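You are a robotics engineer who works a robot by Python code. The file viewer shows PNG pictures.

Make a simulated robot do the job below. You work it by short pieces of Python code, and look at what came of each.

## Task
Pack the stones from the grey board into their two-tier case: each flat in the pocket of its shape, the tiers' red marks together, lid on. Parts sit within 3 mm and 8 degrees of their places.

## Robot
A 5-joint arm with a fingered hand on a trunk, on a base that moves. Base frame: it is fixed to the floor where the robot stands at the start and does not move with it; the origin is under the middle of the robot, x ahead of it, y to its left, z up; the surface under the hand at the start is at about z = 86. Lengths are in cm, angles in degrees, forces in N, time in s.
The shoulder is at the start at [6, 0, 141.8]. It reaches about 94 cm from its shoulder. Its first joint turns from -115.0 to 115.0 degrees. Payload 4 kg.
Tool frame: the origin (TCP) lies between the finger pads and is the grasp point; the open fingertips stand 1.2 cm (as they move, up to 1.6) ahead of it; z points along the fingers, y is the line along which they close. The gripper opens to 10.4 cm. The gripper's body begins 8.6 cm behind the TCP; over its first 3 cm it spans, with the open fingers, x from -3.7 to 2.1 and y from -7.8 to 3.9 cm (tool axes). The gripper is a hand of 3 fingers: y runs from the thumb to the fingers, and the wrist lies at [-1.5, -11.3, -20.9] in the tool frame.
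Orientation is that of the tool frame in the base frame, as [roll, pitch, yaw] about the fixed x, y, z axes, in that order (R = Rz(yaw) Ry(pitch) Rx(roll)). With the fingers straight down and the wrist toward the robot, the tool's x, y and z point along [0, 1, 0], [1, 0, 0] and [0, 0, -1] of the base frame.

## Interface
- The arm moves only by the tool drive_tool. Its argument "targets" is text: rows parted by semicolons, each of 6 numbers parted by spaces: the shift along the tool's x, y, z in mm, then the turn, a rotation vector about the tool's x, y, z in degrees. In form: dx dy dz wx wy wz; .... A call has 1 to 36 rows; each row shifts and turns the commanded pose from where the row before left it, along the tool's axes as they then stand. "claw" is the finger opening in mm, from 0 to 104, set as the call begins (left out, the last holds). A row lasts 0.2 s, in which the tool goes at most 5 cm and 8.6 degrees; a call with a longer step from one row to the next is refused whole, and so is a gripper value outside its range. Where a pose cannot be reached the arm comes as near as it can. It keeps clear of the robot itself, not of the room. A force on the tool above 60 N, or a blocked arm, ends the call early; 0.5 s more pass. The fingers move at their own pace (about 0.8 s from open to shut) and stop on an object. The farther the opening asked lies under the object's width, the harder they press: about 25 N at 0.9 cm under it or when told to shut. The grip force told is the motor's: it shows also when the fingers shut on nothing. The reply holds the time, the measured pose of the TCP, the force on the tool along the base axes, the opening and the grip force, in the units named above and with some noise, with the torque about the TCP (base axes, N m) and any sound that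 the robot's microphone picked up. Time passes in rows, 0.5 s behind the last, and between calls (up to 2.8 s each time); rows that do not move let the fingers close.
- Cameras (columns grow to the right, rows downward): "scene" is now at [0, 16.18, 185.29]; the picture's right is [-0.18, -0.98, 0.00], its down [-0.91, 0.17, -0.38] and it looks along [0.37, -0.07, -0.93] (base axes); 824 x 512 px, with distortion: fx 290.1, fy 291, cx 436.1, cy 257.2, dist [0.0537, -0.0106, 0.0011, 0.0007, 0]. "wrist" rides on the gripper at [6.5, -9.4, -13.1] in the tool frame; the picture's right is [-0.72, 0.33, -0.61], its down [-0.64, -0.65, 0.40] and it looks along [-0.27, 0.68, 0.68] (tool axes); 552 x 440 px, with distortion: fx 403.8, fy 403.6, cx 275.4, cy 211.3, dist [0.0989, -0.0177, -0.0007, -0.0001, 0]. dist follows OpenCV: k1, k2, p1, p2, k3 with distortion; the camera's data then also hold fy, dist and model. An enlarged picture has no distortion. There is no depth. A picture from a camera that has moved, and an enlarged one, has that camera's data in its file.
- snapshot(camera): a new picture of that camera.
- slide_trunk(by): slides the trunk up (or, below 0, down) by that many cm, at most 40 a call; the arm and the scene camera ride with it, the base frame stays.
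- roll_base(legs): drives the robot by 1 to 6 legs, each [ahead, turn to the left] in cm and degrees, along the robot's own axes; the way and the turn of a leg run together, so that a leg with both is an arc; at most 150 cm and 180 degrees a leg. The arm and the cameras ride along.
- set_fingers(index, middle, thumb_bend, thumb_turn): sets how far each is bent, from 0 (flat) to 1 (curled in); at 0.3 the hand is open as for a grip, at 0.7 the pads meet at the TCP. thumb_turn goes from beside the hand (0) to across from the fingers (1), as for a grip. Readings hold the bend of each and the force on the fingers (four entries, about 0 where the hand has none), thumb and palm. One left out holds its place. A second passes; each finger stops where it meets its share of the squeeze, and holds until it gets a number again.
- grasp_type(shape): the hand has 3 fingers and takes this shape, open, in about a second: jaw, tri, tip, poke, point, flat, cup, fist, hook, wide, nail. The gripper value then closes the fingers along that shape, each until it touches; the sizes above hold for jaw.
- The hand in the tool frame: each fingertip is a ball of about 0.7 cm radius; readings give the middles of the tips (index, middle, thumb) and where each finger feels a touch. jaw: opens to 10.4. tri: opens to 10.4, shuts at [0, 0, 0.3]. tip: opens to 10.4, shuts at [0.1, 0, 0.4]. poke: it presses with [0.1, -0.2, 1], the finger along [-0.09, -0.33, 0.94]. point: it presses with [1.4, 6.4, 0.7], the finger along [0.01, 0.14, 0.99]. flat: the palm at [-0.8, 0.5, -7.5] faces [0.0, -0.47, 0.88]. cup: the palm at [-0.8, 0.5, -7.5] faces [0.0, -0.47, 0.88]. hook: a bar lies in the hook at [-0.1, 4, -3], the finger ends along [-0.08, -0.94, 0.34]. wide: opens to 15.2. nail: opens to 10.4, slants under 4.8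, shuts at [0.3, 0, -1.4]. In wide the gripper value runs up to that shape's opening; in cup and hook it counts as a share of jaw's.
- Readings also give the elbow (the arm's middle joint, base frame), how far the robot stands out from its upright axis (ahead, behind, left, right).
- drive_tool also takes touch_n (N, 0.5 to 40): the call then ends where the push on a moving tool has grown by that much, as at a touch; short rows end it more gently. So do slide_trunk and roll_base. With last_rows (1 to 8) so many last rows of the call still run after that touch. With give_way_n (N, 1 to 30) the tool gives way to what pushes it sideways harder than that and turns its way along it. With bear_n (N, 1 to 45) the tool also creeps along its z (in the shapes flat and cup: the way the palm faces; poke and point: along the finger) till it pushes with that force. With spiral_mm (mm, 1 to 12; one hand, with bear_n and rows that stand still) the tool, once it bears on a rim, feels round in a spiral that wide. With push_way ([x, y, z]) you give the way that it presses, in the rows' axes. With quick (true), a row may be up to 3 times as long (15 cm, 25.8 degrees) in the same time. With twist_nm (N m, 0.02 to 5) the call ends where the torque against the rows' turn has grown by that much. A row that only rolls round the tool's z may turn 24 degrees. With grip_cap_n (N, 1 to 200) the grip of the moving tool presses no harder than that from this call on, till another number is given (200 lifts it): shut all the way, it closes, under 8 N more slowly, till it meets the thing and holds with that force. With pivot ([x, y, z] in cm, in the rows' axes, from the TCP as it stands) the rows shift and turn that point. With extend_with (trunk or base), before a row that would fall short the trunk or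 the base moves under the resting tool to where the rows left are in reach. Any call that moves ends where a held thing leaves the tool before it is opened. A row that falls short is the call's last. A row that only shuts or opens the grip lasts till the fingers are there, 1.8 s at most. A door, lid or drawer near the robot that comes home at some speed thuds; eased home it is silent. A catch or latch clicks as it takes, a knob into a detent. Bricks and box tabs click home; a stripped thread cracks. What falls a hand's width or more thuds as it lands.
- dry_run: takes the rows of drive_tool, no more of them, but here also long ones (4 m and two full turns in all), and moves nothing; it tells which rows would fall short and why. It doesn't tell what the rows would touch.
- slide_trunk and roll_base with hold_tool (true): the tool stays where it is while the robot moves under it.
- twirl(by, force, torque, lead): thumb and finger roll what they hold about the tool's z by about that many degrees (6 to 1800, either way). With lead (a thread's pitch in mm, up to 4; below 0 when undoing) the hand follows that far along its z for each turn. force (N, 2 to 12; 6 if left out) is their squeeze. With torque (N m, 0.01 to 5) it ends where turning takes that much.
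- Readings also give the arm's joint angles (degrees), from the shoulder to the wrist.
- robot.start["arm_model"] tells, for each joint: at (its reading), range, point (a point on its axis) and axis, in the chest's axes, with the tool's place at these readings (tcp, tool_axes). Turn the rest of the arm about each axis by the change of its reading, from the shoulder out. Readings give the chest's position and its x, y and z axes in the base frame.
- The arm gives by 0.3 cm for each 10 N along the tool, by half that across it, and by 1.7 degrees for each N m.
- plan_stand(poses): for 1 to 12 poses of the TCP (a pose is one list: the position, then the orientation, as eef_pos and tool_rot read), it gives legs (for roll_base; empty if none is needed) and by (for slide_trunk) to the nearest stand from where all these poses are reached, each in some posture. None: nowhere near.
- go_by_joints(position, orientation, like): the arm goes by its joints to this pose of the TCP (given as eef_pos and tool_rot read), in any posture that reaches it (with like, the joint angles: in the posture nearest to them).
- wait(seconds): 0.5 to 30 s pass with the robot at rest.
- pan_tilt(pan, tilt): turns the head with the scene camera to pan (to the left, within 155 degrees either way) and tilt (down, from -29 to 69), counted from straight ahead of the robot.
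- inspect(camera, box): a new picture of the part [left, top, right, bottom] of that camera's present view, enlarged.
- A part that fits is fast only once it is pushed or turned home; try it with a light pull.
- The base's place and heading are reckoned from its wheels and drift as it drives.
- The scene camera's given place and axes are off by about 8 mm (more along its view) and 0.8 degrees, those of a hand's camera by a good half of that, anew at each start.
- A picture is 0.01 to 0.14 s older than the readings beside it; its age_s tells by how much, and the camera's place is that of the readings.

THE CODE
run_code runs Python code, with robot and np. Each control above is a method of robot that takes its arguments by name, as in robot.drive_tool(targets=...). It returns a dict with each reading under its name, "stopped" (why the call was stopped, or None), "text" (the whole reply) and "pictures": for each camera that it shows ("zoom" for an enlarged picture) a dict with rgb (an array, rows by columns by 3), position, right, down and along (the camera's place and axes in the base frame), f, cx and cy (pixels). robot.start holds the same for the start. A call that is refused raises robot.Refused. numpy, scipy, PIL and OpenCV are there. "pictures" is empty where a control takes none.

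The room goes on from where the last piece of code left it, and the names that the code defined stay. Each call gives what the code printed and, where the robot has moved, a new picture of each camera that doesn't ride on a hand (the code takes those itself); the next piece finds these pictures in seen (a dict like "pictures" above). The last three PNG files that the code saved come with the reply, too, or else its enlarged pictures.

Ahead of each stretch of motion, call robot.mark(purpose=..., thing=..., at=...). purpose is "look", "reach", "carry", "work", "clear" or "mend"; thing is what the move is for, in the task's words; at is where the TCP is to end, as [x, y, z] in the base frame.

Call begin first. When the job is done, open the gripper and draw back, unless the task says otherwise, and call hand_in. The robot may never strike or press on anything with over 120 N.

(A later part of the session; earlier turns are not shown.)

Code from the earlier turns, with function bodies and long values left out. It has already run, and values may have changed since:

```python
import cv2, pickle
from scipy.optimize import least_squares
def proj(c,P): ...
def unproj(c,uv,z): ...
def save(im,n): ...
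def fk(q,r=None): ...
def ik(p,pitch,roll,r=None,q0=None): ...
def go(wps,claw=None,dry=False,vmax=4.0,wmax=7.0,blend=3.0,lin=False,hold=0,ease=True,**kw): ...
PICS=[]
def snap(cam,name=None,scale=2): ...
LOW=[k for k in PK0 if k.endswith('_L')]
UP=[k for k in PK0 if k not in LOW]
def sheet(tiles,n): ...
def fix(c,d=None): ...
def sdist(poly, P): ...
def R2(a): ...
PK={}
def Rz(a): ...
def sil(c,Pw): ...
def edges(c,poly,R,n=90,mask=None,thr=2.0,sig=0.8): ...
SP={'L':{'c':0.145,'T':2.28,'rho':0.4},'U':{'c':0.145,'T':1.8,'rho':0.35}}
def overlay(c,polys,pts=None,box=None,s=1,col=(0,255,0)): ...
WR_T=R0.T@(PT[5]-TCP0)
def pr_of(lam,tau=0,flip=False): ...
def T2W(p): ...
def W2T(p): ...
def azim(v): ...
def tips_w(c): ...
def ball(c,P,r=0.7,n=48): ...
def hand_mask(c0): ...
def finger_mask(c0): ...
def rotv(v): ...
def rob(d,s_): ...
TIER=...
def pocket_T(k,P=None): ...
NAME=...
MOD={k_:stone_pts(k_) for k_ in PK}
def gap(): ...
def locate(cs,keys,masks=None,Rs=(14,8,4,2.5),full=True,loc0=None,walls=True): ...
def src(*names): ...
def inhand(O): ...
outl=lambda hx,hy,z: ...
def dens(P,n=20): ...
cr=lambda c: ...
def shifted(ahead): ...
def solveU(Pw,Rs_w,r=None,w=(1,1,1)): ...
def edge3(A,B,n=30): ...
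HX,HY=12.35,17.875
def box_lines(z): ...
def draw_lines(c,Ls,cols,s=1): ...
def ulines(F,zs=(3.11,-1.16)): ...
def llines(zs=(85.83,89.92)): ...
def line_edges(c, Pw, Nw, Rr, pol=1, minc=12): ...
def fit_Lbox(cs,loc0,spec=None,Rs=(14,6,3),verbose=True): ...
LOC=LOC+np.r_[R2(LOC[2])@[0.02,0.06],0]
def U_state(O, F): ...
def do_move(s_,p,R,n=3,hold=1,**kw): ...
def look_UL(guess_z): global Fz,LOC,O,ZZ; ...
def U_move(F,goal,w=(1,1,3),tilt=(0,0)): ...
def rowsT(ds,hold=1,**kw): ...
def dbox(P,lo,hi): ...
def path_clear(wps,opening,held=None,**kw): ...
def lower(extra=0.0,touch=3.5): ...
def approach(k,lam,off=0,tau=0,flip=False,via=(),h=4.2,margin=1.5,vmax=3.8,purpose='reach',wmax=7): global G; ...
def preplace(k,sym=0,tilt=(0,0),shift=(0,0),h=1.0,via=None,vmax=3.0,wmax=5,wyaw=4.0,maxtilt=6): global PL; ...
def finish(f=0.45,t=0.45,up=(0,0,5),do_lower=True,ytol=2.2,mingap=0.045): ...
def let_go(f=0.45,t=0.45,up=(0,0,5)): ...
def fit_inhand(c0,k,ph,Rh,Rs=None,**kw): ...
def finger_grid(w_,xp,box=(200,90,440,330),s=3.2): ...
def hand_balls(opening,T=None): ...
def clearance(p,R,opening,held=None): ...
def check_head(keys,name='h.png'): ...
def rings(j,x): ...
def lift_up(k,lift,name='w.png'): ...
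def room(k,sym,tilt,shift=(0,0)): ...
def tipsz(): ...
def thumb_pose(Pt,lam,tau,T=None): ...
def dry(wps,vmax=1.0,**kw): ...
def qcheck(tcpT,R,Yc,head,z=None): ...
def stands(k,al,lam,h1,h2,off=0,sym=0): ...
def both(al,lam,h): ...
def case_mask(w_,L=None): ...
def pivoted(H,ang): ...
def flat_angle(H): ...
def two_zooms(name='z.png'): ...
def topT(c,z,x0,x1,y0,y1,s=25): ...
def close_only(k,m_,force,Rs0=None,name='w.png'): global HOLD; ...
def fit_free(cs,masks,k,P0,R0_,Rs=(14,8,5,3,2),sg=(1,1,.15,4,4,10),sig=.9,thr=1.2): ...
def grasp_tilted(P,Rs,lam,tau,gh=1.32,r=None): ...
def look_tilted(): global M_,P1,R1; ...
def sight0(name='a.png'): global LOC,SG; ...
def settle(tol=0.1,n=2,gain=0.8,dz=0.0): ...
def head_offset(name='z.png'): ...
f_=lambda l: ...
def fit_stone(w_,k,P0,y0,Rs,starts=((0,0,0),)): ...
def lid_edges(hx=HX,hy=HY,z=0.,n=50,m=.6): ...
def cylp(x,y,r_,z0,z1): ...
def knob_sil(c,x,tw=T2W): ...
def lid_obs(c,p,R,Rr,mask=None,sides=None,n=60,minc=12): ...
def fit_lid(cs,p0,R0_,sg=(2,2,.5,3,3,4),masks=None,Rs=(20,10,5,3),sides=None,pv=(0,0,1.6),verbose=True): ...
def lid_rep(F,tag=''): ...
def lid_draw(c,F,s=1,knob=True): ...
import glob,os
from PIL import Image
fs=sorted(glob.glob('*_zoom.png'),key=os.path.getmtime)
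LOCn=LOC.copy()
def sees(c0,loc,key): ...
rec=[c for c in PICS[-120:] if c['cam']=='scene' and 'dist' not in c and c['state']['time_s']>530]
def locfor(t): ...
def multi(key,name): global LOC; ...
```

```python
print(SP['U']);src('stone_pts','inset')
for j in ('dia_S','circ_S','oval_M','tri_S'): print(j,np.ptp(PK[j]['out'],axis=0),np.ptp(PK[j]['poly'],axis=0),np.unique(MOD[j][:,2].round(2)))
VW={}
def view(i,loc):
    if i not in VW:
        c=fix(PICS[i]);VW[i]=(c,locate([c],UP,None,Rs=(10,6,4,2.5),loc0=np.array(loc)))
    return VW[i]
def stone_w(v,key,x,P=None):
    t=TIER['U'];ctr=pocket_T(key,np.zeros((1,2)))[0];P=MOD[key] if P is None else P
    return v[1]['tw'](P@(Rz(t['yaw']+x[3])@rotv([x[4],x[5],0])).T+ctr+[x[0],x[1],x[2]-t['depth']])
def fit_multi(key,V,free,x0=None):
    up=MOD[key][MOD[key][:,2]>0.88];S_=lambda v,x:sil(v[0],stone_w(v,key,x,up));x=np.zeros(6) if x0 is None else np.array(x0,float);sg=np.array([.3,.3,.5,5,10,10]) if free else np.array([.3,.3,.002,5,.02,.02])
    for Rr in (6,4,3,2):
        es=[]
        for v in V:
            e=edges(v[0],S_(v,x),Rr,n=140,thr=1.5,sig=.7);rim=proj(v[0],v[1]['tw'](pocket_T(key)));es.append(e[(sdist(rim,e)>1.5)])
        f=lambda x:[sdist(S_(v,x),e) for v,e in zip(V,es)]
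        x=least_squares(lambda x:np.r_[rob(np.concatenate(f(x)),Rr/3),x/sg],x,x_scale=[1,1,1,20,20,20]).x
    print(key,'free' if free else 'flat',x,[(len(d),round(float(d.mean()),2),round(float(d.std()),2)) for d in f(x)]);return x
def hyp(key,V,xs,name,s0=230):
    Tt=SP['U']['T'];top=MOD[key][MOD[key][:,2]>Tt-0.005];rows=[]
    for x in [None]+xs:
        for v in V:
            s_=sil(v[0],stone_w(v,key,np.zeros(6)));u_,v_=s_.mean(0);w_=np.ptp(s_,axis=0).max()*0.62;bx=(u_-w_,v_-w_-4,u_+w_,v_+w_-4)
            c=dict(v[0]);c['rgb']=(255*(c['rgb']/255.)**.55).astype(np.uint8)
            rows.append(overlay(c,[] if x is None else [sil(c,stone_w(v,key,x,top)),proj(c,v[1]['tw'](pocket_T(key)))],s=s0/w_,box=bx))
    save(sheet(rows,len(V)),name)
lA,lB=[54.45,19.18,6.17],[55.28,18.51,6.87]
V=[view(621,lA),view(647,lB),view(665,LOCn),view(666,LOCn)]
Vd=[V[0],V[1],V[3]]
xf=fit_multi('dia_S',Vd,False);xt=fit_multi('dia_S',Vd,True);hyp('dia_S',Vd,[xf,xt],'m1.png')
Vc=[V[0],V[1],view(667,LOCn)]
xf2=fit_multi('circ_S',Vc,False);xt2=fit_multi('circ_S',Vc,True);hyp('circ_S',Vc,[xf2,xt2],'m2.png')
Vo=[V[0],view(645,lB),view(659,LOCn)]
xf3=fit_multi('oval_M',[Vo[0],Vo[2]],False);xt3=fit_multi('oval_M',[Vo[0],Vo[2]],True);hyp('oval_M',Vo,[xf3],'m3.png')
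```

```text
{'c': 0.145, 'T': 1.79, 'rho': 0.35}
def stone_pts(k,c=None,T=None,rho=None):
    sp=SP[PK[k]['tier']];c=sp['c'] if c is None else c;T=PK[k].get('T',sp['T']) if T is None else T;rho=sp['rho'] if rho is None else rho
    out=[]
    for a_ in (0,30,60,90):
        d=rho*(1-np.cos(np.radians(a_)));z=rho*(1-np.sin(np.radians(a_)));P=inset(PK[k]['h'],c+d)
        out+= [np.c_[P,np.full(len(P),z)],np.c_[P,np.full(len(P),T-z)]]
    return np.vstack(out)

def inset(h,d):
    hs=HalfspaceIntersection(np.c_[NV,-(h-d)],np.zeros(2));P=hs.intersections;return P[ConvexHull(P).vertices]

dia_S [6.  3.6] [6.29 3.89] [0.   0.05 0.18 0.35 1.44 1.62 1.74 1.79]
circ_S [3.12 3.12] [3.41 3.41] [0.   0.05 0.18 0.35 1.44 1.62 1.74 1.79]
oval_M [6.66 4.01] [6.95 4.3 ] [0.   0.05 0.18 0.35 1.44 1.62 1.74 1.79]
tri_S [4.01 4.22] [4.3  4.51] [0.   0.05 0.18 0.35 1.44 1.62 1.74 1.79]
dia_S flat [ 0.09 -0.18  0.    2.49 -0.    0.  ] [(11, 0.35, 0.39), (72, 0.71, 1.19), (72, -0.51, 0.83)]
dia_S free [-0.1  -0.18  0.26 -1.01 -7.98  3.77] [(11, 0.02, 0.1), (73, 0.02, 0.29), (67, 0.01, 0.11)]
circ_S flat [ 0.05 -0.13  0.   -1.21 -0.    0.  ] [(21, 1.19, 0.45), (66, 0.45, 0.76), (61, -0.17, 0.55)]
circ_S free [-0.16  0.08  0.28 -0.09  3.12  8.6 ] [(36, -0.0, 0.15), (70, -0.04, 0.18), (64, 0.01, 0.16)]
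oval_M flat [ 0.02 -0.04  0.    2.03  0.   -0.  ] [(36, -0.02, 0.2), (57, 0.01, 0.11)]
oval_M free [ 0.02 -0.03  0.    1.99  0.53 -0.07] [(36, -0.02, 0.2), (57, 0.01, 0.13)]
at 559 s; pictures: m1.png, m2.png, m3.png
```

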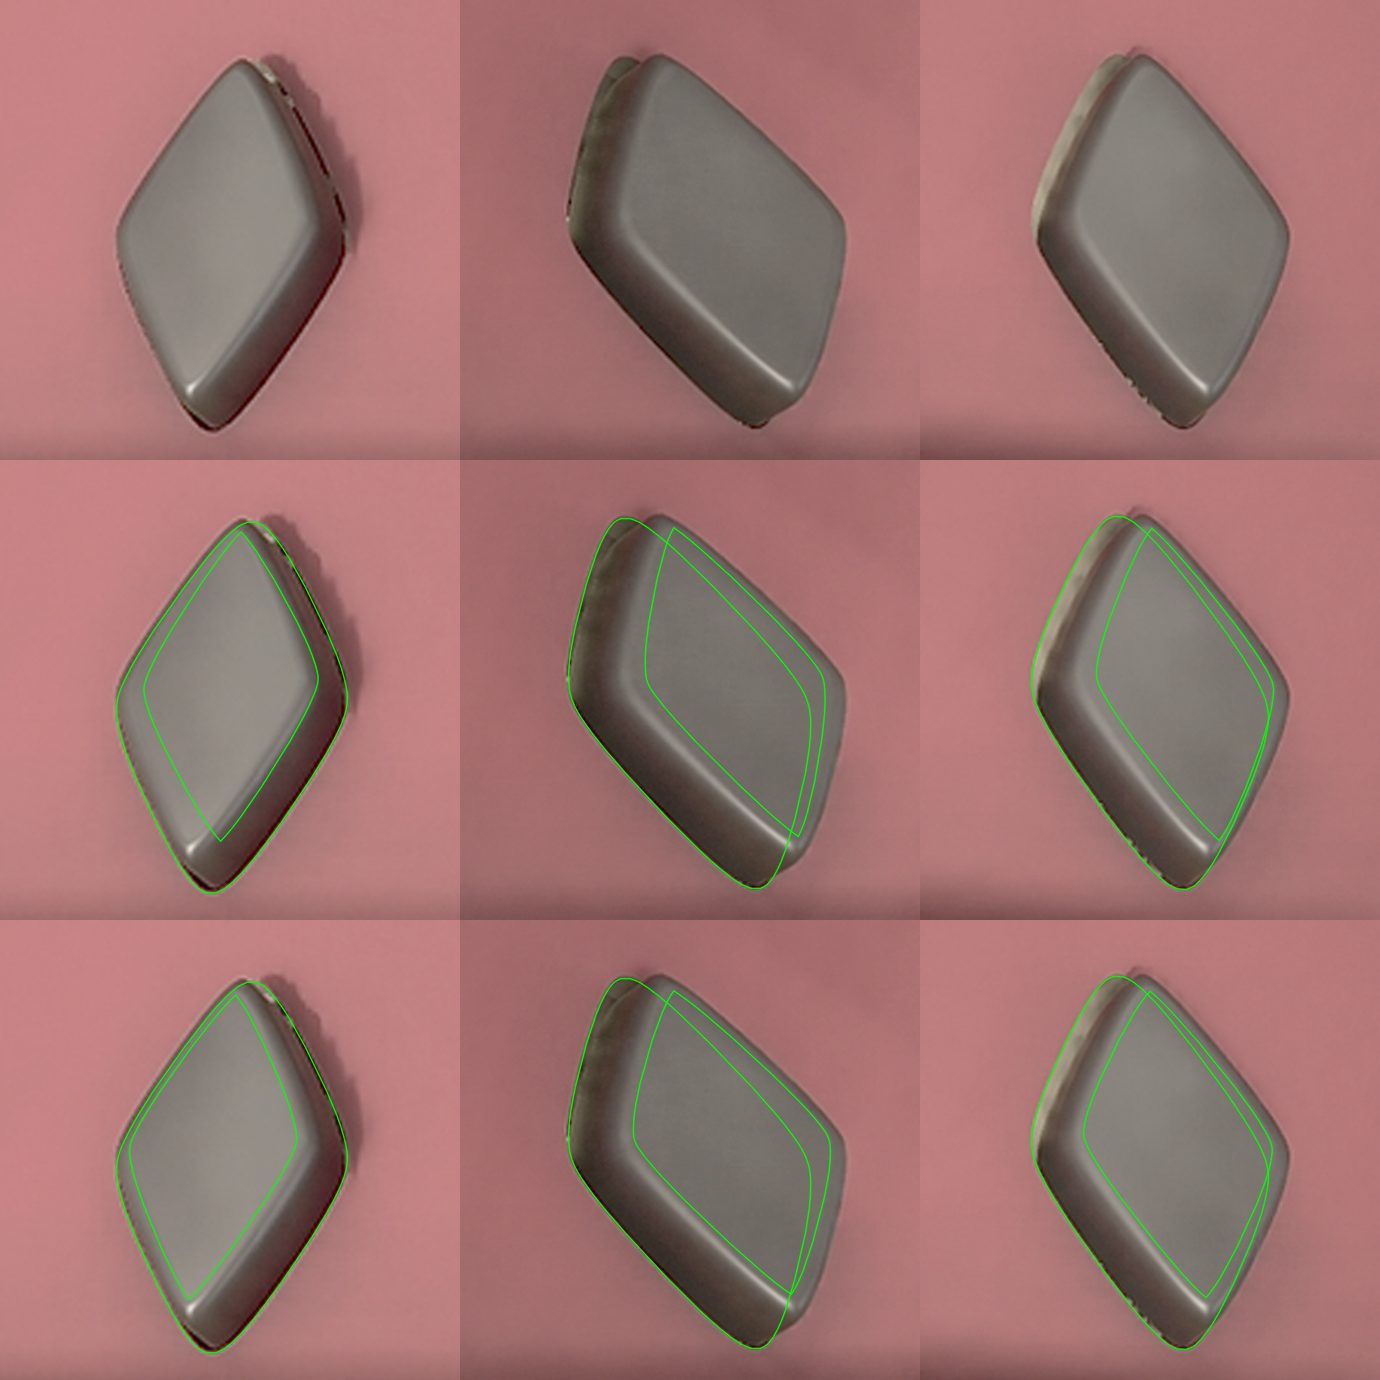

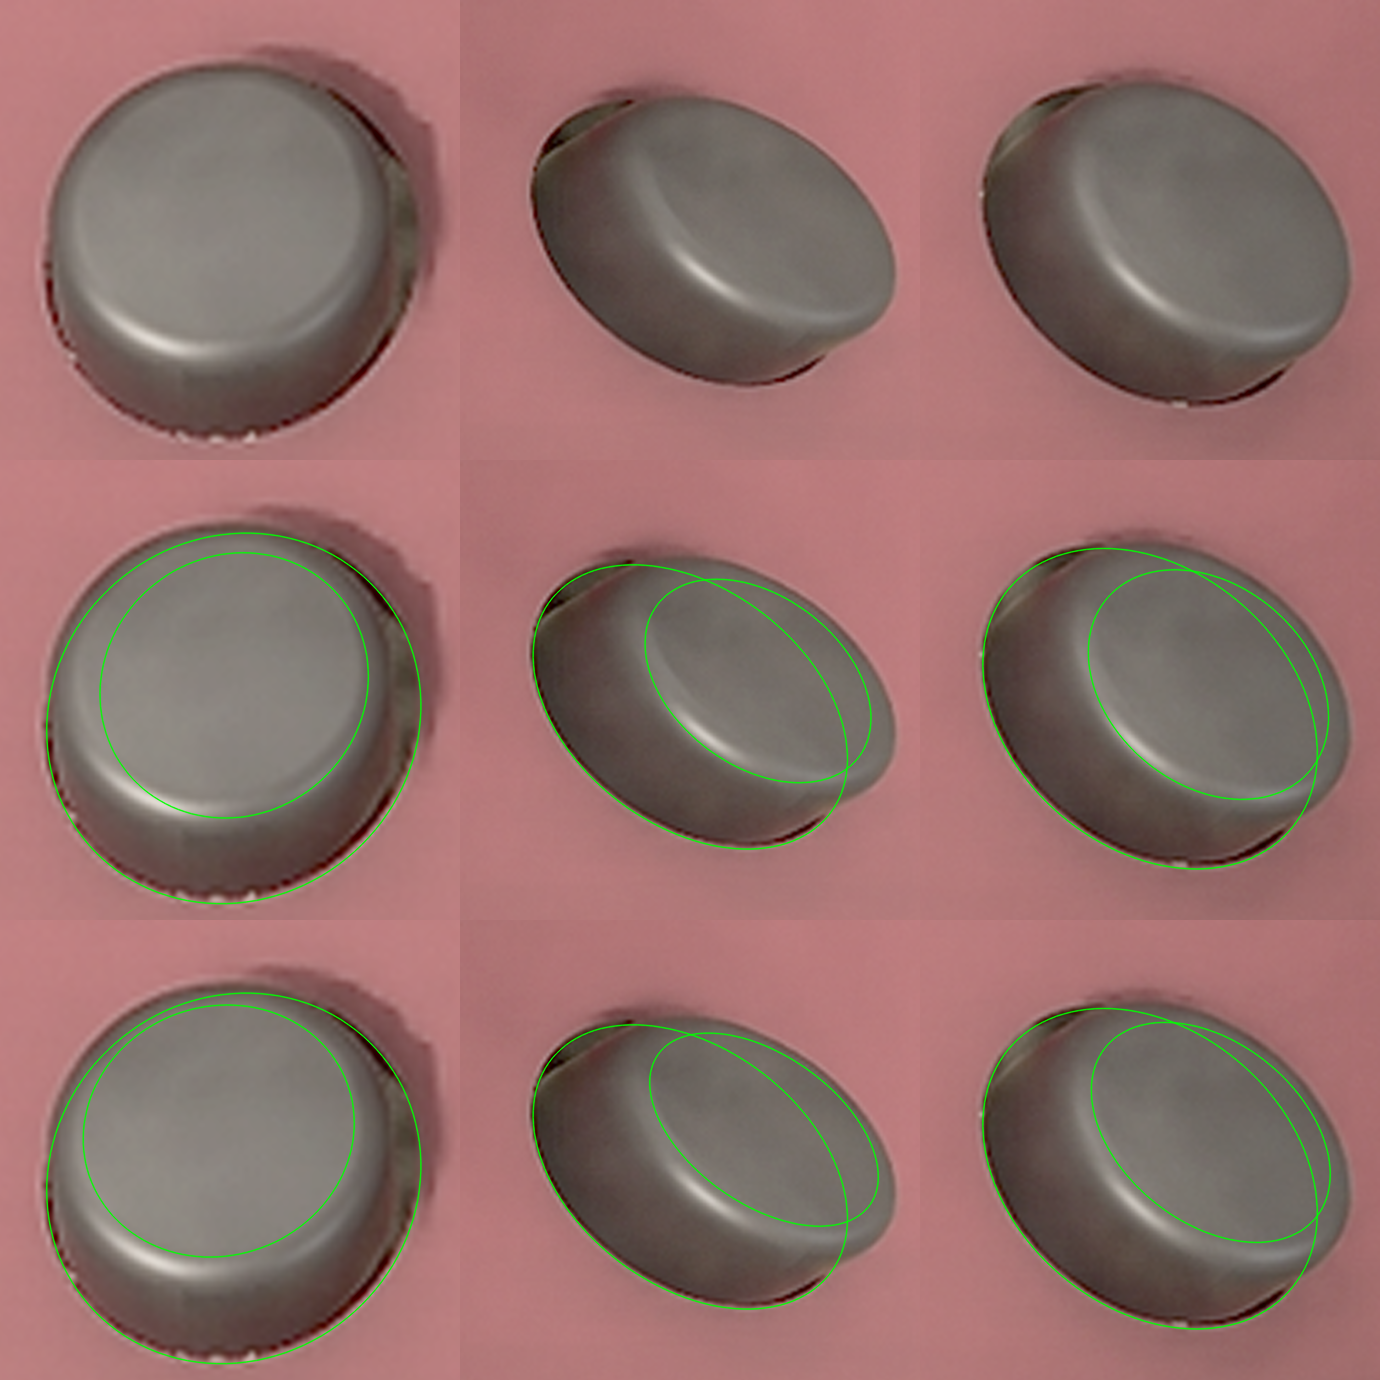

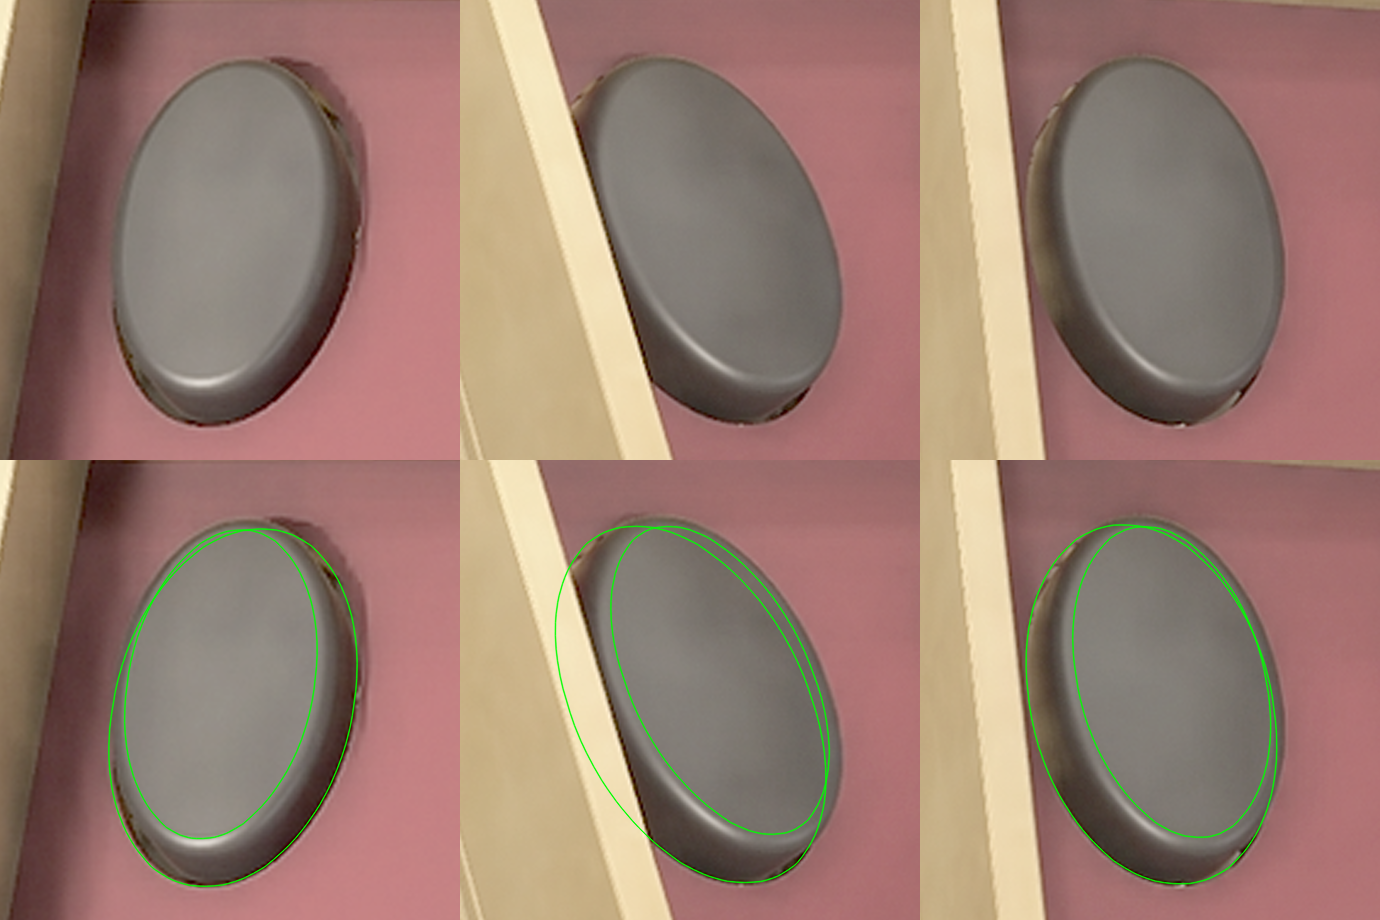

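```python
idx=dict(oval_M=659,drop=660,circ_M=661,long_S=662,tri_S=663,sq_S=665,dia_S=666,circ_S=667,egg_S=668,oval_S=669)
XU={}
for j in UP:
    Vj=[view(621,lA),view(idx[j],LOCn)]
    XU[j]=fit_multi(j,Vj,True)
print()
print([(c['id'],c['cam'][0],c['state']['time_s'],round(c['f']),np.round(c['position'][:2]).astype(int).tolist()) for c in PICS if c['cam']=='scene' and 'dist' not in c and 150<c['state']['time_s']<380])
```

```text
oval_M free [ 0.02 -0.03  0.    1.99  0.53 -0.07] [(36, -0.02, 0.2), (57, 0.01, 0.13)]
code231:19: RuntimeWarning: Mean of empty slice.
  print(key,'free' if free else 'flat',x,[(len(d),round(float(d.mean()),2),round(float(d.std()),2)) for d in f(x)]);return x
numpy/_core/_methods.py:144: RuntimeWarning: invalid value encountered in scalar divide
  ret = ret.dtype.type(ret / rcount)
numpy/_core/_methods.py:222: RuntimeWarning: Degrees of freedom <= 0 for slice
  ret = _var(a, axis=axis, dtype=dtype, out=out, ddof=ddof,
numpy/_core/_methods.py:180: RuntimeWarning: invalid value encountered in divide
  arrmean = um.true_divide(arrmean, div, out=arrmean,
numpy/_core/_methods.py:214: RuntimeWarning: invalid value encountered in scalar divide
  ret = ret.dtype.type(ret / rcount)
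drop free [ 0.01 -0.    0.03 -0.47 -0.43  0.64] [(0, nan, nan), (44, 0.01, 0.13)]
circ_M free [ 0.02  0.05  0.11  0.17 -0.94 -0.03] [(47, -0.04, 0.13), (59, 0.02, 0.12)]
long_S free [-0.01  0.06  0.05 -0.96  0.92 -0.6 ] [(11, 0.01, 0.28), (65, -0.01, 0.33)]
tri_S free [-0.08  0.2   0.04  0.62  0.36  1.53] [(41, 0.07, 0.15), (53, -0.05, 0.29)]
sq_S free [-0.02 -0.    0.06 -1.04  0.62 -1.45] [(29, 0.0, 0.09), (44, -0.0, 0.08)]
dia_S free [-0.12 -0.16  0.29 -1.27 -7.52  4.44] [(8, 0.01, 0.09), (65, 0.0, 0.11)]
circ_S free [-0.16  0.08  0.29 -0.07  2.86  8.18] [(35, -0.01, 0.13), (64, 0.0, 0.16)]
egg_S free [-0.03 -0.02 -0.01  0.22 -0.34  0.68] [(0, nan, nan), (60, -0.0, 0.15)]
oval_S free [ 0.04 -0.03  0.05 -0.89  0.07  0.58] [(0, nan, nan), (69, -0.0, 0.14)]

[(179, 's', 154.6, 1360, [29, 41]), (182, 's', 156.1, 1707, [29, 41]), (185, 's', 157.7, 1706, [29, 41]), (193, 's', 170.8, 1702, [29, 41]), (196, 's', 172.4, 1701, [29, 41]), (199, 's', 176.9, 1350, [28, 21]), (205, 's', 190.2, 1267, [29, 63]), (208, 's', 192.0, 1712, [29, 63]), (211, 's', 193.1, 1710, [29, 63]), (214, 's', 199.1, 1412, [28, 7]), (221, 's', 211.6, 1425, [28, -10]), (224, 's', 216.7, 1412, [28, -18]), (234, 's', 234.5, 1412, [28, 34]), (237, 's', 236.1, 1696, [28, 34]), (240, 's', 237.5, 1696, [28, 34]), (243, 's', 240.0, 3000, [28, 34]), (245, 's', 244.6, 674, [10, 22]), (251, 's', 256.4, 691, [10, 22]), (254, 's', 266.5, 1132, [26, -7]), (257, 's', 269.5, 1693, [26, -7]), (261, 's', 270.8, 1693, [26, -7]), (264, 's', 283.1, 1322, [28, 85]), (266, 's', 283.1, 4022, [28, 85]), (267, 's', 283.1, 4057, [28, 85]), (268, 's', 283.1, 3996, [28, 85]), (269, 's', 283.1, 4084, [28, 85]), (271, 's', 283.1, 1293, [28, 85]), (277, 's', 290.8, 1102, [28, 85]), (280, 's', 293.2, 1135, [28, 85]), (283, 's', 295.5,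 1135, [28, 85]), (286, 's', 296.6, 1135, [28, 85]), (290, 's', 296.6, 1135, [28, 85]), (293, 's', 297.6, 1135, [28, 85]), (297, 's', 298.8, 1135, [28, 85]), (299, 's', 298.8, 898, [28, 85]), (302, 's', 298.8, 1138, [28, 85]), (305, 's', 300.7, 1138, [28, 85]), (308, 's', 301.9, 1138, [28, 85]), (312, 's', 303.2, 1138, [28, 85]), (315, 's', 304.7, 1138, [28, 85]), (319, 's', 307.1, 1138, [28, 85]), (323, 's', 307.9, 1138, [28, 85]), (326, 's', 309.2, 1138, [28, 85]), (330, 's', 309.7, 1138, [28, 85]), (334, 's', 311.2, 1138, [28, 85]), (337, 's', 312.7, 1138, [28, 85]), (341, 's', 314.3, 1134, [28, 85]), (344, 's', 316.9, 1134, [29, 46]), (345, 's', 316.9, 1759, [29, 46]), (346, 's', 316.9, 1756, [29, 46]), (347, 's', 316.9, 1767, [29, 46]), (350, 's', 317.7, 1135, [29, 46]), (351, 's', 317.7, 1759, [29, 46]), (352, 's', 317.7, 1756, [29, 46]), (353, 's', 317.7, 1767, [29, 46]), (356, 's', 318.2, 1135, [29, 46]), (359, 's', 318.7, 1135, [29, 46]), (362, 's', 318.7, 1135, [29, 46]), (363, 's', 318.7, 1759, [29, 46]), (364, 's', 318.7, 1756, [29, 46]), (365, 's', 318.7, 1767, [29, 46]), (368, 's', 320.3, 1135, [29, 46]), (369, 's', 320.3, 1759, [29, 46]), (370, 's', 320.3, 1756, [29, 46]), (371, 's', 320.3, 1767, [29, 46]), (374, 's', 321.8, 1135, [29, 46]), (375, 's', 321.8, 1759, [29, 46]), (376, 's', 321.8, 1756, [29, 46]), (377, 's', 321.8, 1767, [29, 46]), (380, 's', 323.7, 1135, [29, 46]), (381, 's', 323.7, 1759, [29, 46]), (382, 's', 323.7, 1756, [29, 46]), (383, 's', 323.7, 1767, [29, 46]), (386, 's', 325.0, 1135, [29, 46]), (387, 's', 325.0, 1759, [29, 46]), (388, 's', 325.0, 1756, [29, 46]), (389, 's', 325.0, 1767, [29, 46]), (392, 's', 328.2, 1135, [29, 46]), (393, 's', 328.2, 1759, [29, 46]), (394, 's', 328.2, 1756, [29, 46]), (395, 's', 328.2, 1767, [29, 46]),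 (397, 's', 330.2, 1373, [30, 25]), (399, 's', 330.2, 2990, [30, 25]), (401, 's', 330.2, 2990, [30, 25]), (403, 's', 330.2, 2995, [30, 25]), (405, 's', 330.2, 2971, [30, 25]), (412, 's', 339.7, 1693, [30, 25]), (415, 's', 341.1, 1693, [30, 25]), (418, 's', 341.1, 1693, [30, 25]), (421, 's', 342.1, 1693, [30, 25]), (424, 's', 342.8, 1693, [30, 25]), (428, 's', 346.3, 2289, [30, 25]), (431, 's', 350.9, 1752, [30, 25]), (438, 's', 358.3, 1389, [30, 11]), (441, 's', 360.6, 1693, [30, 12]), (444, 's', 361.8, 1695, [30, 12]), (447, 's', 362.6, 1695, [30, 12]), (450, 's', 365.4, 1380, [30, 12]), (455, 's', 373.1, 1373, [31, -13]), (457, 's', 373.1, 2990, [31, -13]), (459, 's', 373.1, 2986, [31, -13]), (461, 's', 373.1, 1754, [31, -13]), (462, 's', 373.1, 1754, [31, -13])]
at 559 s; pictures: none, as the robot has not moved
```

```python
ids=[199,205,214,221,224,234,245,254,261,264,271,277]
tl=[]
for i in ids:
    im=cv2.resize(PICS[i]['rgb'],(533,331));cv2.putText(im,str(i),(5,22),0,.8,(0,255,255),2);tl.append(im)
save(sheet(tl,3),'sh.png');print(LOW)
print([(c['id'],c['cam'][0],c['state']['time_s'],round(c['f']),np.round(c['position'][:2]).astype(int).tolist()) for c in PICS[240:300]])
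```

```text
['oval_L', 'tri_L', 'egg_L', 'circ_L', 'half_L', 'long_L', 'sq_L', 'dia_L']
[(240, 's', 237.5, 1696, [28, 34]), (241, 'w', 240.0, 404, [49, 18]), (242, 's', 240.0, 290, [28, 34]), (243, 's', 240.0, 3000, [28, 34]), (244, 's', 244.6, 290, [10, 22]), (245, 's', 244.6, 674, [10, 22]), (246, 'w', 249.3, 404, [75, -8]), (247, 'w', 251.3, 404, [74, -8]), (248, 'w', 252.8, 404, [74, -8]), (249, 'w', 256.4, 404, [54, -4]), (250, 's', 256.4, 290, [10, 22]), (251, 's', 256.4, 691, [10, 22]), (252, 'w', 261.0, 404, [28, 35]), (253, 's', 266.5, 290, [26, -7]), (254, 's', 266.5, 1132, [26, -7]), (255, 'w', 269.5, 404, [46, 16]), (256, 's', 269.5, 290, [26, -7]), (257, 's', 269.5, 1693, [26, -7]), (258, 'w', 269.5, 404, [46, 16]), (259, 'w', 270.8, 404, [47, 16]), (260, 's', 270.8, 290, [26, -7]), (261, 's', 270.8, 1693, [26, -7]), (262, 'w', 273.5, 404, [47, 16]), (263, 's', 283.1, 290, [28, 85]), (264, 's', 283.1, 1322, [28, 85]), (265, 's', 283.1, 290, [28, 85]), (266, 's', 283.1, 4022, [28, 85]), (267, 's', 283.1, 4057, [28, 85]), (268, 's', 283.1, 3996, [28, 85]), (269, 's', 283.1, 4084, [28, 85]), (270, 's', 283.1, 290, [28, 85]), (271, 's', 283.1, 1293, [28, 85]), (272, 'w', 284.4, 404, [47, 62]), (273, 'w', 286.3, 404, [48, 62]), (274, 'w', 288.9, 404, [47, 62]), (275, 'w', 290.8, 404, [47, 62]), (276, 's', 290.8, 290, [28, 85]), (277, 's', 290.8, 1102, [28, 85]), (278, 'w', 293.2, 404, [46, 63]), (279, 's', 293.2, 290, [28, 85]), (280, 's', 293.2, 1135, [28, 85]), (281, 'w', 295.5, 404, [45, 63]), (282, 's', 295.5, 290, [28, 85]), (283, 's', 295.5, 1135, [28, 85]), (284, 'w', 296.6, 404, [45, 63]), (285, 's', 296.6, 290, [28, 85]), (286, 's', 296.6, 1135, [28, 85]), (287, 's', 296.6, 290, [28, 85]), (288, 'w', 296.6, 404, [45, 63]), (289, 's', 296.6, 290, [28, 85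]), (290, 's', 296.6, 1135, [28, 85]), (291, 'w', 297.6, 404, [45, 63]), (292, 's', 297.6, 290, [28, 85]), (293, 's', 297.6, 1135, [28, 85]), (294, 'w', 297.6, 1130, [45, 63]), (295, 'w', 298.8, 404, [45, 63]), (296, 's', 298.8, 290, [28, 85]), (297, 's', 298.8, 1135, [28, 85]), (298, 's', 298.8, 290, [28, 85]), (299, 's', 298.8, 898, [28, 85])]
at 559 s; pictures: sh.png
```

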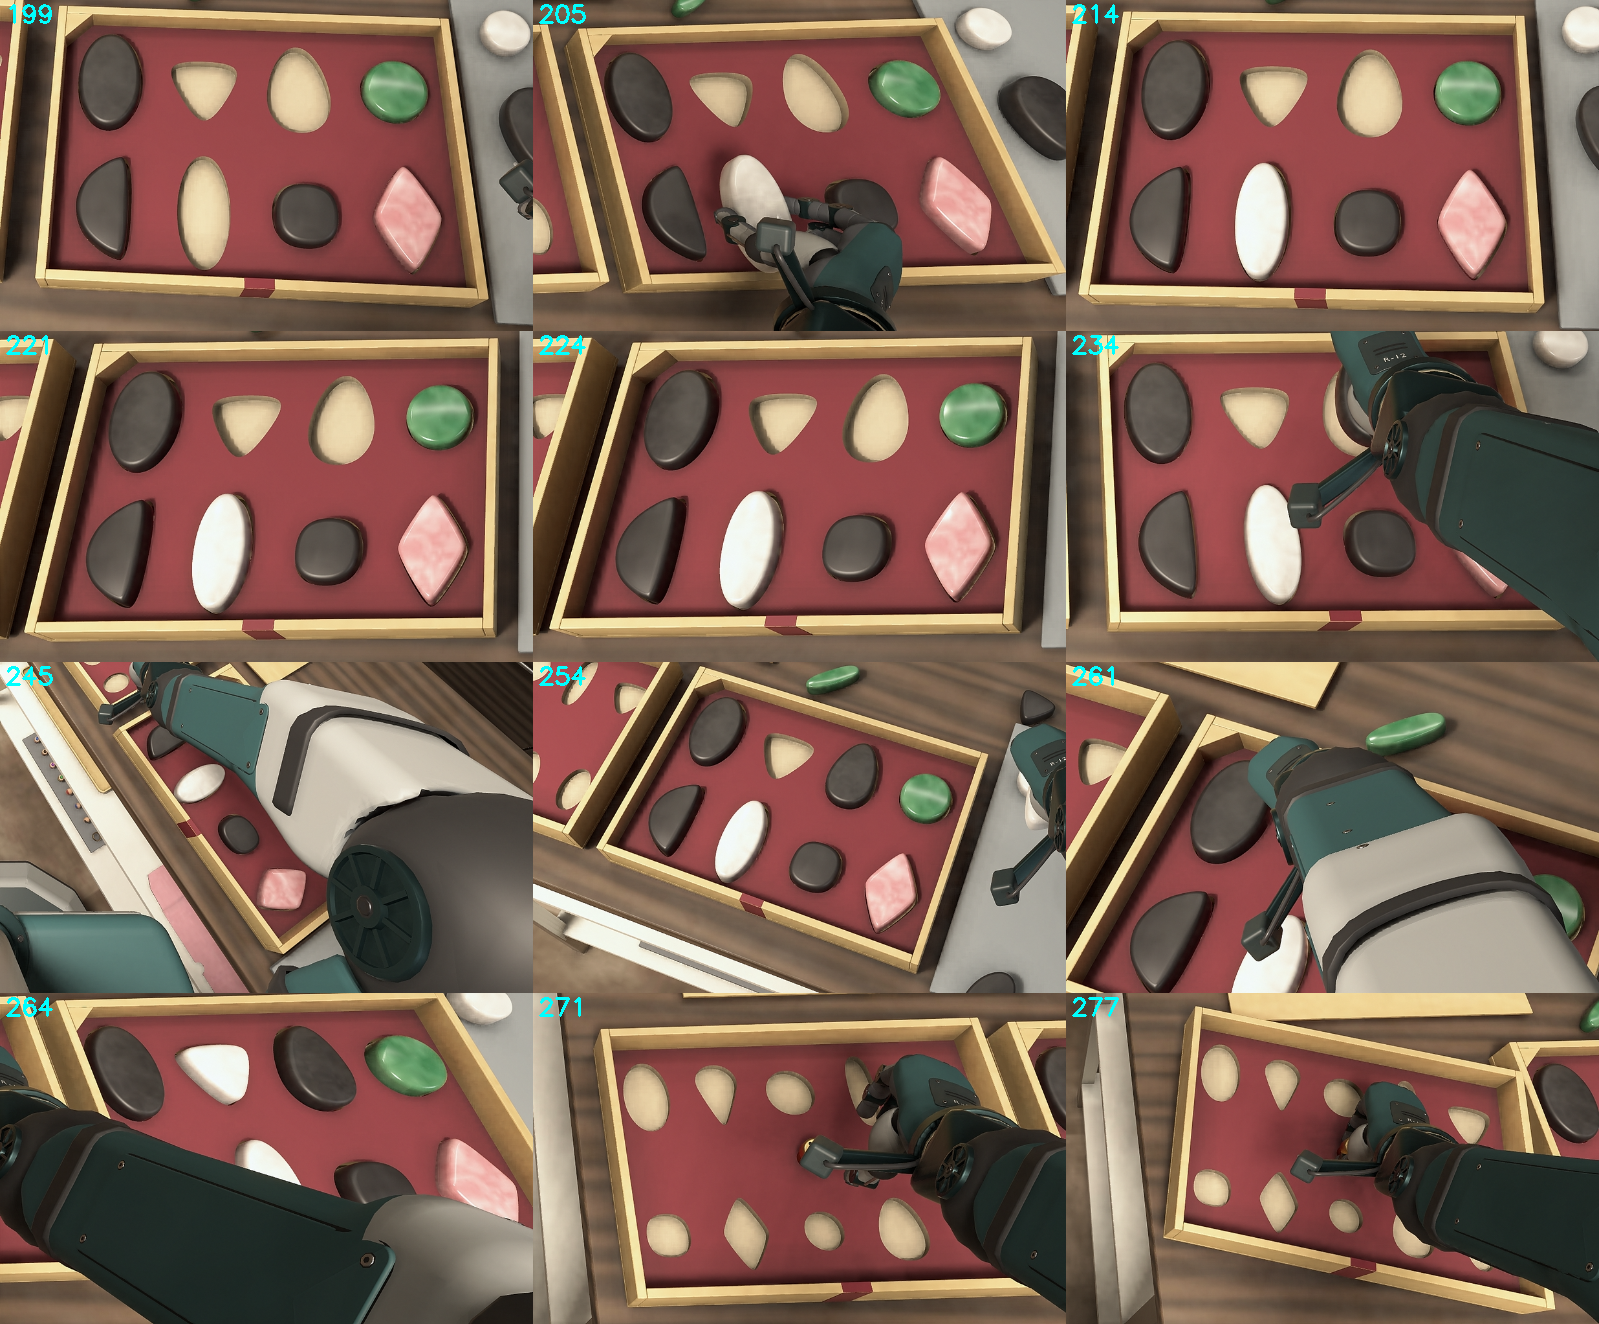

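```python
import warnings;warnings.filterwarnings('ignore')
NL,NR,FL,FR=[-HX,HY],[-HX,-HY],[HX,HY],[HX,-HY]
man={199:[(NL,(37,279)),(NR,(487,298)),(FL,(58,7))],205:[(FL,(47,29)),(FR,(410,19)),(NR,(531,268))],214:[(NL,(15,294)),(NR,(477,306)),(FR,(457,17))],
224:[(NL,(19,296)),(NR,(487,297)),(FR,(498,7))],234:[(NL,(44,292)),(FL,(33,6))],254:[(NL,(67,182)),(NR,(383,304)),(FR,(454,92))],264:[(FL,(55,7)),(FR,(443,1))]}
VL={}
for i,L_ in man.items():
    c=fix(PICS[i]);A=np.array([a for a,_ in L_]);B=np.array([unproj(c,np.array(u)*824/533,89.92)[:2] for _,u in L_])
    l0=least_squares(lambda l:(A@R2(l[2]).T+l[:2]-B).ravel(),[54,18,5]).x
    best=None
    for d in ([0,0,0],[.4,0,0],[-.4,0,0],[0,.4,0],[0,-.4,0]):
        L=locate([c],LOW,None,Rs=(10,6,4,2.5),loc0=l0+d)
        if L and (best is None or L['n'][0]>best['n'][0]): best=L
    VL[i]=(c,best);print(i,l0,best['x'],best['n'])
def stone_w(v,key,x,P=None):
    t=TIER[PK[key]['tier']];ctr=pocket_T(key,np.zeros((1,2)))[0];P=MOD[key] if P is None else P
    return v[1]['tw'](P@(Rz(t['yaw']+x[3])@rotv([x[4],x[5],0])).T+ctr+[x[0],x[1],x[2]-t['depth']])
def fit_multi(key,V,free=True,x0=None,masks=None):
    up=MOD[key][MOD[key][:,2]>TIER[PK[key]['tier']]['depth']];S_=lambda v,x:sil(v[0],stone_w(v,key,x,up));x=np.zeros(6) if x0 is None else np.array(x0,float);sg=np.array([.3,.3,.5,5,10,10]) if free else np.array([.3,.3,.002,5,.02,.02])
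    for Rr in (6,4,3,2):
        es=[]
        for i,v in enumerate(V):
            e=edges(v[0],S_(v,x),Rr,n=140,thr=1.5,sig=.7,mask=None if masks is None else masks[i]);rim=proj(v[0],v[1]['tw'](pocket_T(key)));es.append(e[(sdist(rim,e)>1.5)] if len(e) else e)
        f=lambda x:[sdist(S_(v,x),e) if len(e) else np.zeros(0) for v,e in zip(V,es)]
        x=least_squares(lambda x:np.r_[rob(np.concatenate(f(x)),Rr/3),x/sg],x,x_scale=[1,1,1,20,20,20]).x
    print(key,'free' if free else 'flat',x,[(len(d),round(float(d.mean()),2),round(float(d.std()),2)) for d in f(x)]);return x
use=dict(oval_L=[199,205,214,224,234,254,264],circ_L=[199,205,214,224,254,264],half_L=[199,205,214,224,234,254],long_L=[214,224,254],sq_L=[199,214,224,234,254],dia_L=[199,205,214,224,254],egg_L=[254,264],tri_L=[264])
XL={j:fit_multi(j,[VL[i] for i in use[j]]) for j in use}
```

```text
199 [53.4  11.19 -0.73] [ 0.02 -0.01 -0.22  0.19 -0.02 -0.04] (355, 404)
205 [53.78  9.78 -0.71] [-0.07  0.25 -0.07  0.21 -0.12 -0.01] (296, 315)
214 [53.28 12.   -0.19] [ 0.1  -0.02  0.09  0.14 -0.02 -0.07] (355, 379)
224 [53.14 12.42  0.15] [ 0.14  0.24  0.01  0.05 -0.04 -0.07] (327, 368)
234 [53.54 11.93  0.53] [ 0.16  0.07  0.13  0.15 -0.01 -0.08] (274, 317)
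254 [53.52 14.4   1.32] [-0.14  0.02  0.49  0.12  0.03 -0.06] (334, 389)
264 [54.53 13.14  1.81] [-0.22 -0.07  0.57  0.11 -0.15  0.02] (178, 199)
oval_L free [-0.06  0.02  0.03  1.   -0.33 -0.49] [(25, 0.01, 0.23), (61, 0.04, 0.19), (42, 0.04, 0.24), (60, -0.01, 0.28), (23, 0.06, 0.25), (52, -0.14, 0.17), (67, -0.06, 0.22)]
circ_L free [-0.07 -0.    0.04  0.66 -1.85 -0.57] [(44, -0.09, 0.11), (63, -0.05, 0.17), (34, 0.01, 0.18), (44, 0.02, 0.19), (40, 0.04, 0.2), (68, 0.02, 0.19)]
half_L free [ 0.03  0.08  0.04  0.86 -0.13  0.09] [(35, 0.11, 0.16), (59, 0.05, 0.27), (51, 0.18, 0.2), (65, -0.06, 0.15), (13, -0.22, 0.13), (58, -0.17, 0.12)]
long_L free [-0.02  0.05  0.08  1.18 -2.   -0.01] [(38, 0.09, 0.15), (67, 0.08, 0.14), (55, -0.2, 0.14)]
sq_L free [-0.02 -0.13  0.04 -0.78 -3.14 -2.59] [(21, -0.16, 0.14), (0, nan, nan), (34, 0.03, 0.17), (46, 0.04, 0.19), (0, nan, nan)]
dia_L free [ 0.07  0.08  0.08  0.7  -0.66 -1.17] [(37, -0.13, 0.11), (72, 0.07, 0.24), (15, 0.24, 0.16), (40, -0.04, 0.18), (33, -0.16, 0.11)]
egg_L free [-0.05 -0.05  0.03 -1.9  -1.74 -0.56] [(33, -0.01, 0.11), (67, -0.01, 0.23)]
tri_L free [ 0.03 -0.01  0.04  2.22 -0.15 -0.67] [(76, -0.01, 0.19)]
at 559 s; pictures: none, as the robot has not moved
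```

```python
print(NAME['dia_S'],NAME['circ_S'])
XS={'dia_S':xt,'circ_S':xt2}
AIM={'circ_S':np.array([-0.93,0.36])*0.97,'dia_S':np.array([-0.56,-0.80])}
ZTOP=TIER['U']['zf']-TIER['U']['depth']+SP['U']['T']
def press_pose(key,lam,tau,zc,tip=(0,-0.8,0.3),r=None,tw=None):
    pi,ro,_=pr_of(lam,tau);Pt=np.r_[pocket_T(key,np.zeros((1,2)))[0][:2]+AIM[key],zc];Pw=T2W(Pt) if tw is None else tw(Pt)[0];p=Pw.copy()
    for _ in range(3):
        qq,e=ik(p,pi,ro,r);R=fk(qq,r)[1];p=Pw-R@np.array(tip)
    return p,R,qq,pi,ro
for key in ('circ_S','dia_S'):
    ctr=pocket_T(key,np.zeros((1,2)))[0];print(key,ctr)
    for lam,tau in ((0,0),(-15,-8),(-28,-8)):
        p,R,qq,pi,ro=press_pose(key,lam,tau,ZTOP+1.1)
        print(' ',lam,tau,qq,'gam %.0f'%(azim(R[:,1])-LOC[2]),'index',W2T(p+R@[.1,.7,.4])-np.r_[ctr[:2],ZTOP],clearance(p,R,0.0),'wrist',W2T(p+R@WR_T))
c=fix(snap('scene'));print('head cam',W2T(c['position']))
```

```text
black diamond stone small round black stone
circ_S [-6.54 -0.12 91.14]
  0 0 [-49.73  31.07   0.   124.75   0.   -12.81   0.  ] gam -35 index [ 0.38 -0.44  1.  ] (2.56, 'near', 6) wrist [-16.93   5.1  114.37]
  -15 -8 [-48.07  32.32   0.   132.03   0.   -31.49  20.47] gam -53 index [ 0.09 -0.78  1.24] (2.07, 'near', 6) wrist [-20.94   6.71 111.59]
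  -28 -8 [-47.09  34.78   0.   135.15   0.   -42.    36.11] gam -66 index [-0.18 -0.96  1.27] (1.76, 'near', 6) wrist [-23.     7.56 109.53]
dia_S [-6.52  6.73 91.14]
  0 0 [-55.73  28.76   0.   129.75   0.   -15.5    0.  ] gam -29 index [ 0.8  -1.45  1.  ] (2.87, 'near', 6) wrist [-17.02   9.78 114.37]
  -15 -8 [-53.98  30.55   0.   136.79   0.   -34.48  20.47] gam -47 index [ 0.54 -1.82  1.24] (2.38, 'near', 6) wrist [-21.16  10.98 111.59]
  -28 -8 [-52.94  33.44   0.   139.77   0.   -45.29  36.11] gam -60 index [ 0.29 -2.03  1.27] (2.08, 'near', 6) wrist [-23.3   11.64 109.53]
head cam [-25.75  41.58 161.59]
at 559 s; pictures: none, as the robot has not moved
```

```python
key='circ_S';p_,R_,qq,pi,ro=press_pose(key,-15,-8,ZTOP+3.0)
wps=[(p_+[0,0,1.6],pi,ro),(p_,pi,ro)];print(path_clear(wps,4.0,blend=2),path_clear(wps,0.0,blend=2))
robot.mark(purpose='mend',thing=NAME[key],at=[float(v) for v in p_-[0,0,1.9]])
r=go(wps,claw=0,blend=2,hold=1,vmax=3.8,grip_cap_n=6);print(r['fingertips'],r['finger forces'],r['contact_force'])
def aim_check(key,x,name='w.png'):
    w_=snap('wrist');c=fix(w_);m=hand_mask(w_)|finger_mask(w_);L=locate([c],UP,[m],Rs=(14,8,4,2.5));v=(c,L)
    A=L['tw'](np.array([[0,0,92.],[1,0,92],[0,1,92],[0,0,93]]));M=(A[1:]-A[0]).T;T=(tips_w(w_)-A[0])@M+[0,0,92];ctr=pocket_T(key,np.zeros((1,2)))[0]
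    print('tier',L['x'],L['n']);print('thumb',T[2]-np.r_[ctr[:2],ZTOP],'index',T[0]-np.r_[ctr[:2],ZTOP],'aim',AIM[key])
    up=MOD[key][MOD[key][:,2]>.88]
    save(np.hstack([overlay(c,[],s=1.6,box=(60,100,420,440)),overlay(c,[proj(c,L['tw'](pocket_T(j))) for j in ('dia_S','circ_S','egg_S')]+[sil(c,stone_w(v,key,x,up)),ball(c,tips_w(w_)[2],.85)],s=1.6,box=(60,100,420,440))]),name)
    return T[2]-np.r_[ctr[:2],ZTOP],v,m
th,vW,mW=aim_check(key,XS[key])
```

```text
((1.98, 'near', 6), np.float64(0.0), np.float64(132.6)) ((2.84, 'far', 0), np.float64(0.0), np.float64(132.6))
[[0.26, -0.07, 0.24], [-0.82, -0.29, -4.82], [0.08, -1.59, 0.16]] [0.0, 0.0, 0.0, 0.0, 0.0, 0.0] [0.7, 1.0, 0.5]
tier [ 0.12  0.23  0.17 -0.05  0.02  0.01] (161, 179)
thumb [-1.55  0.97  3.03] index [-0.5  -0.13  3.21] aim [-0.9   0.35]
at 561 s; pictures: scene, w.png
```

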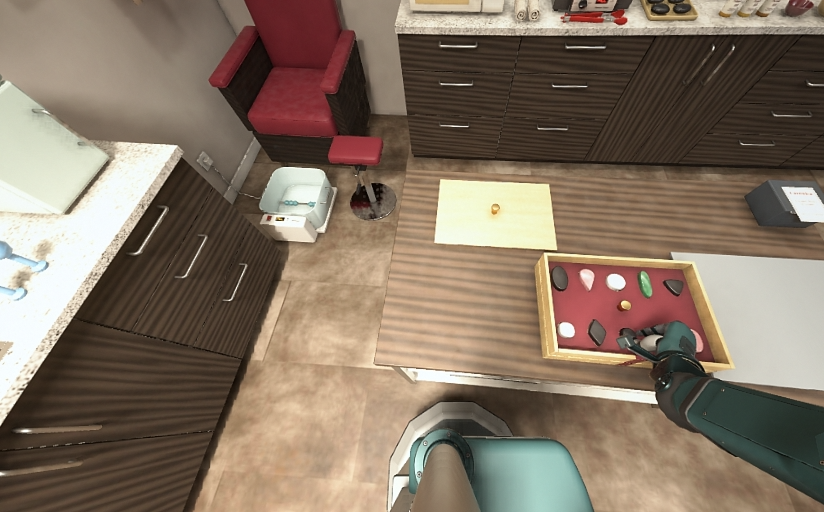

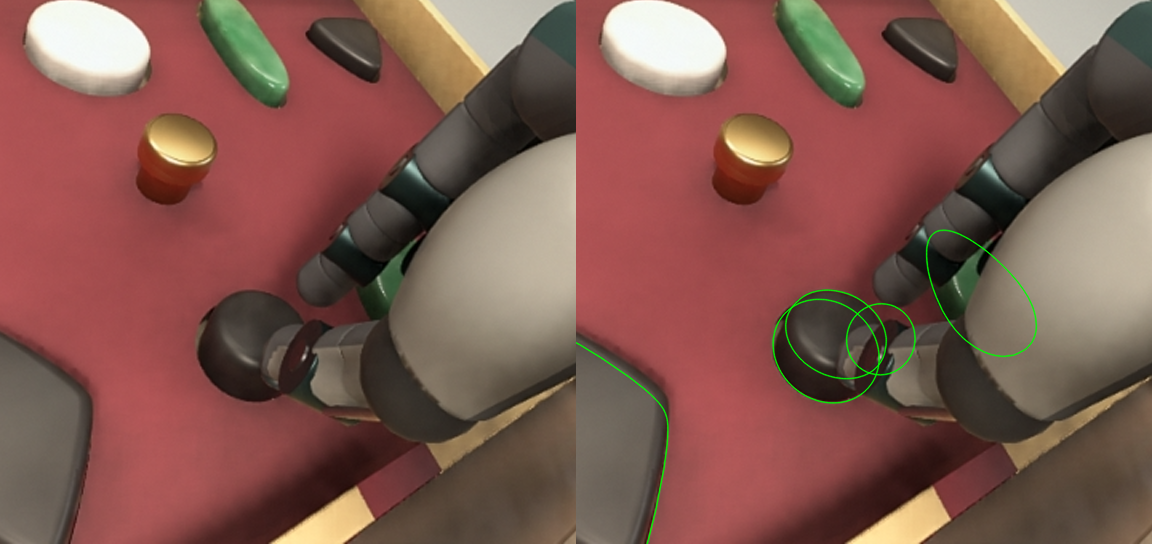

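```python
w_=snap('wrist');print(w_['state']['fingertips'],w_['state']['finger forces'])
def press(th,key,zend=0.7,touch=4):
    d=AIM[key]-th[:2];z0=th[2];ds=[[d[0]*.5,d[1]*.5,(2.2-z0)*.3],[d[0]*.5,d[1]*.5,(2.2-z0)*.7],[0,0,-.3]];z=1.9
    while z>zend+.01: ds.append([0,0,-.15]);z-=.15
    r=rowsT(ds,hold=1,touch_n=touch);print('stop:',r['stopped'],'F',r['contact_force'],r['finger forces'],r.get('touch'),[l for l in r['text'].split('\n') if 'sound' in l.lower()]);return r
th,vW,mW=aim_check(key,XS[key])
r=press(th,key)
th,vW,mW=aim_check(key,np.zeros(6))
```

```text
[[0.26, -0.07, 0.24], [-0.82, -0.29, -4.82], [0.08, -1.59, 0.16]] [0.0, 0.0, 0.0, 0.0, 0.0, 0.0]
tier [ 0.12  0.23  0.18 -0.05  0.02  0.01] (163, 181)
thumb [-1.56  0.97  3.03] index [-0.5  -0.12  3.21] aim [-0.9   0.35]
stop: stopped in row 9: the force on the tool changed by as much as was asked; the commanded pose now lies on the row's line, as far along as the tool got F [-0.8, -0.2, 2.0] [0.0, 0.1, 0.0, 0.0, 0.0, 0.1] None []
tier [ 0.24  0.11  0.07  0.06 -0.03 -0.01] (148, 164)
thumb [-0.49 -0.35  1.27] index [ 0.32 -1.03  1.48] aim [-0.9   0.35]
at 564 s; pictures: scene, w.png
```

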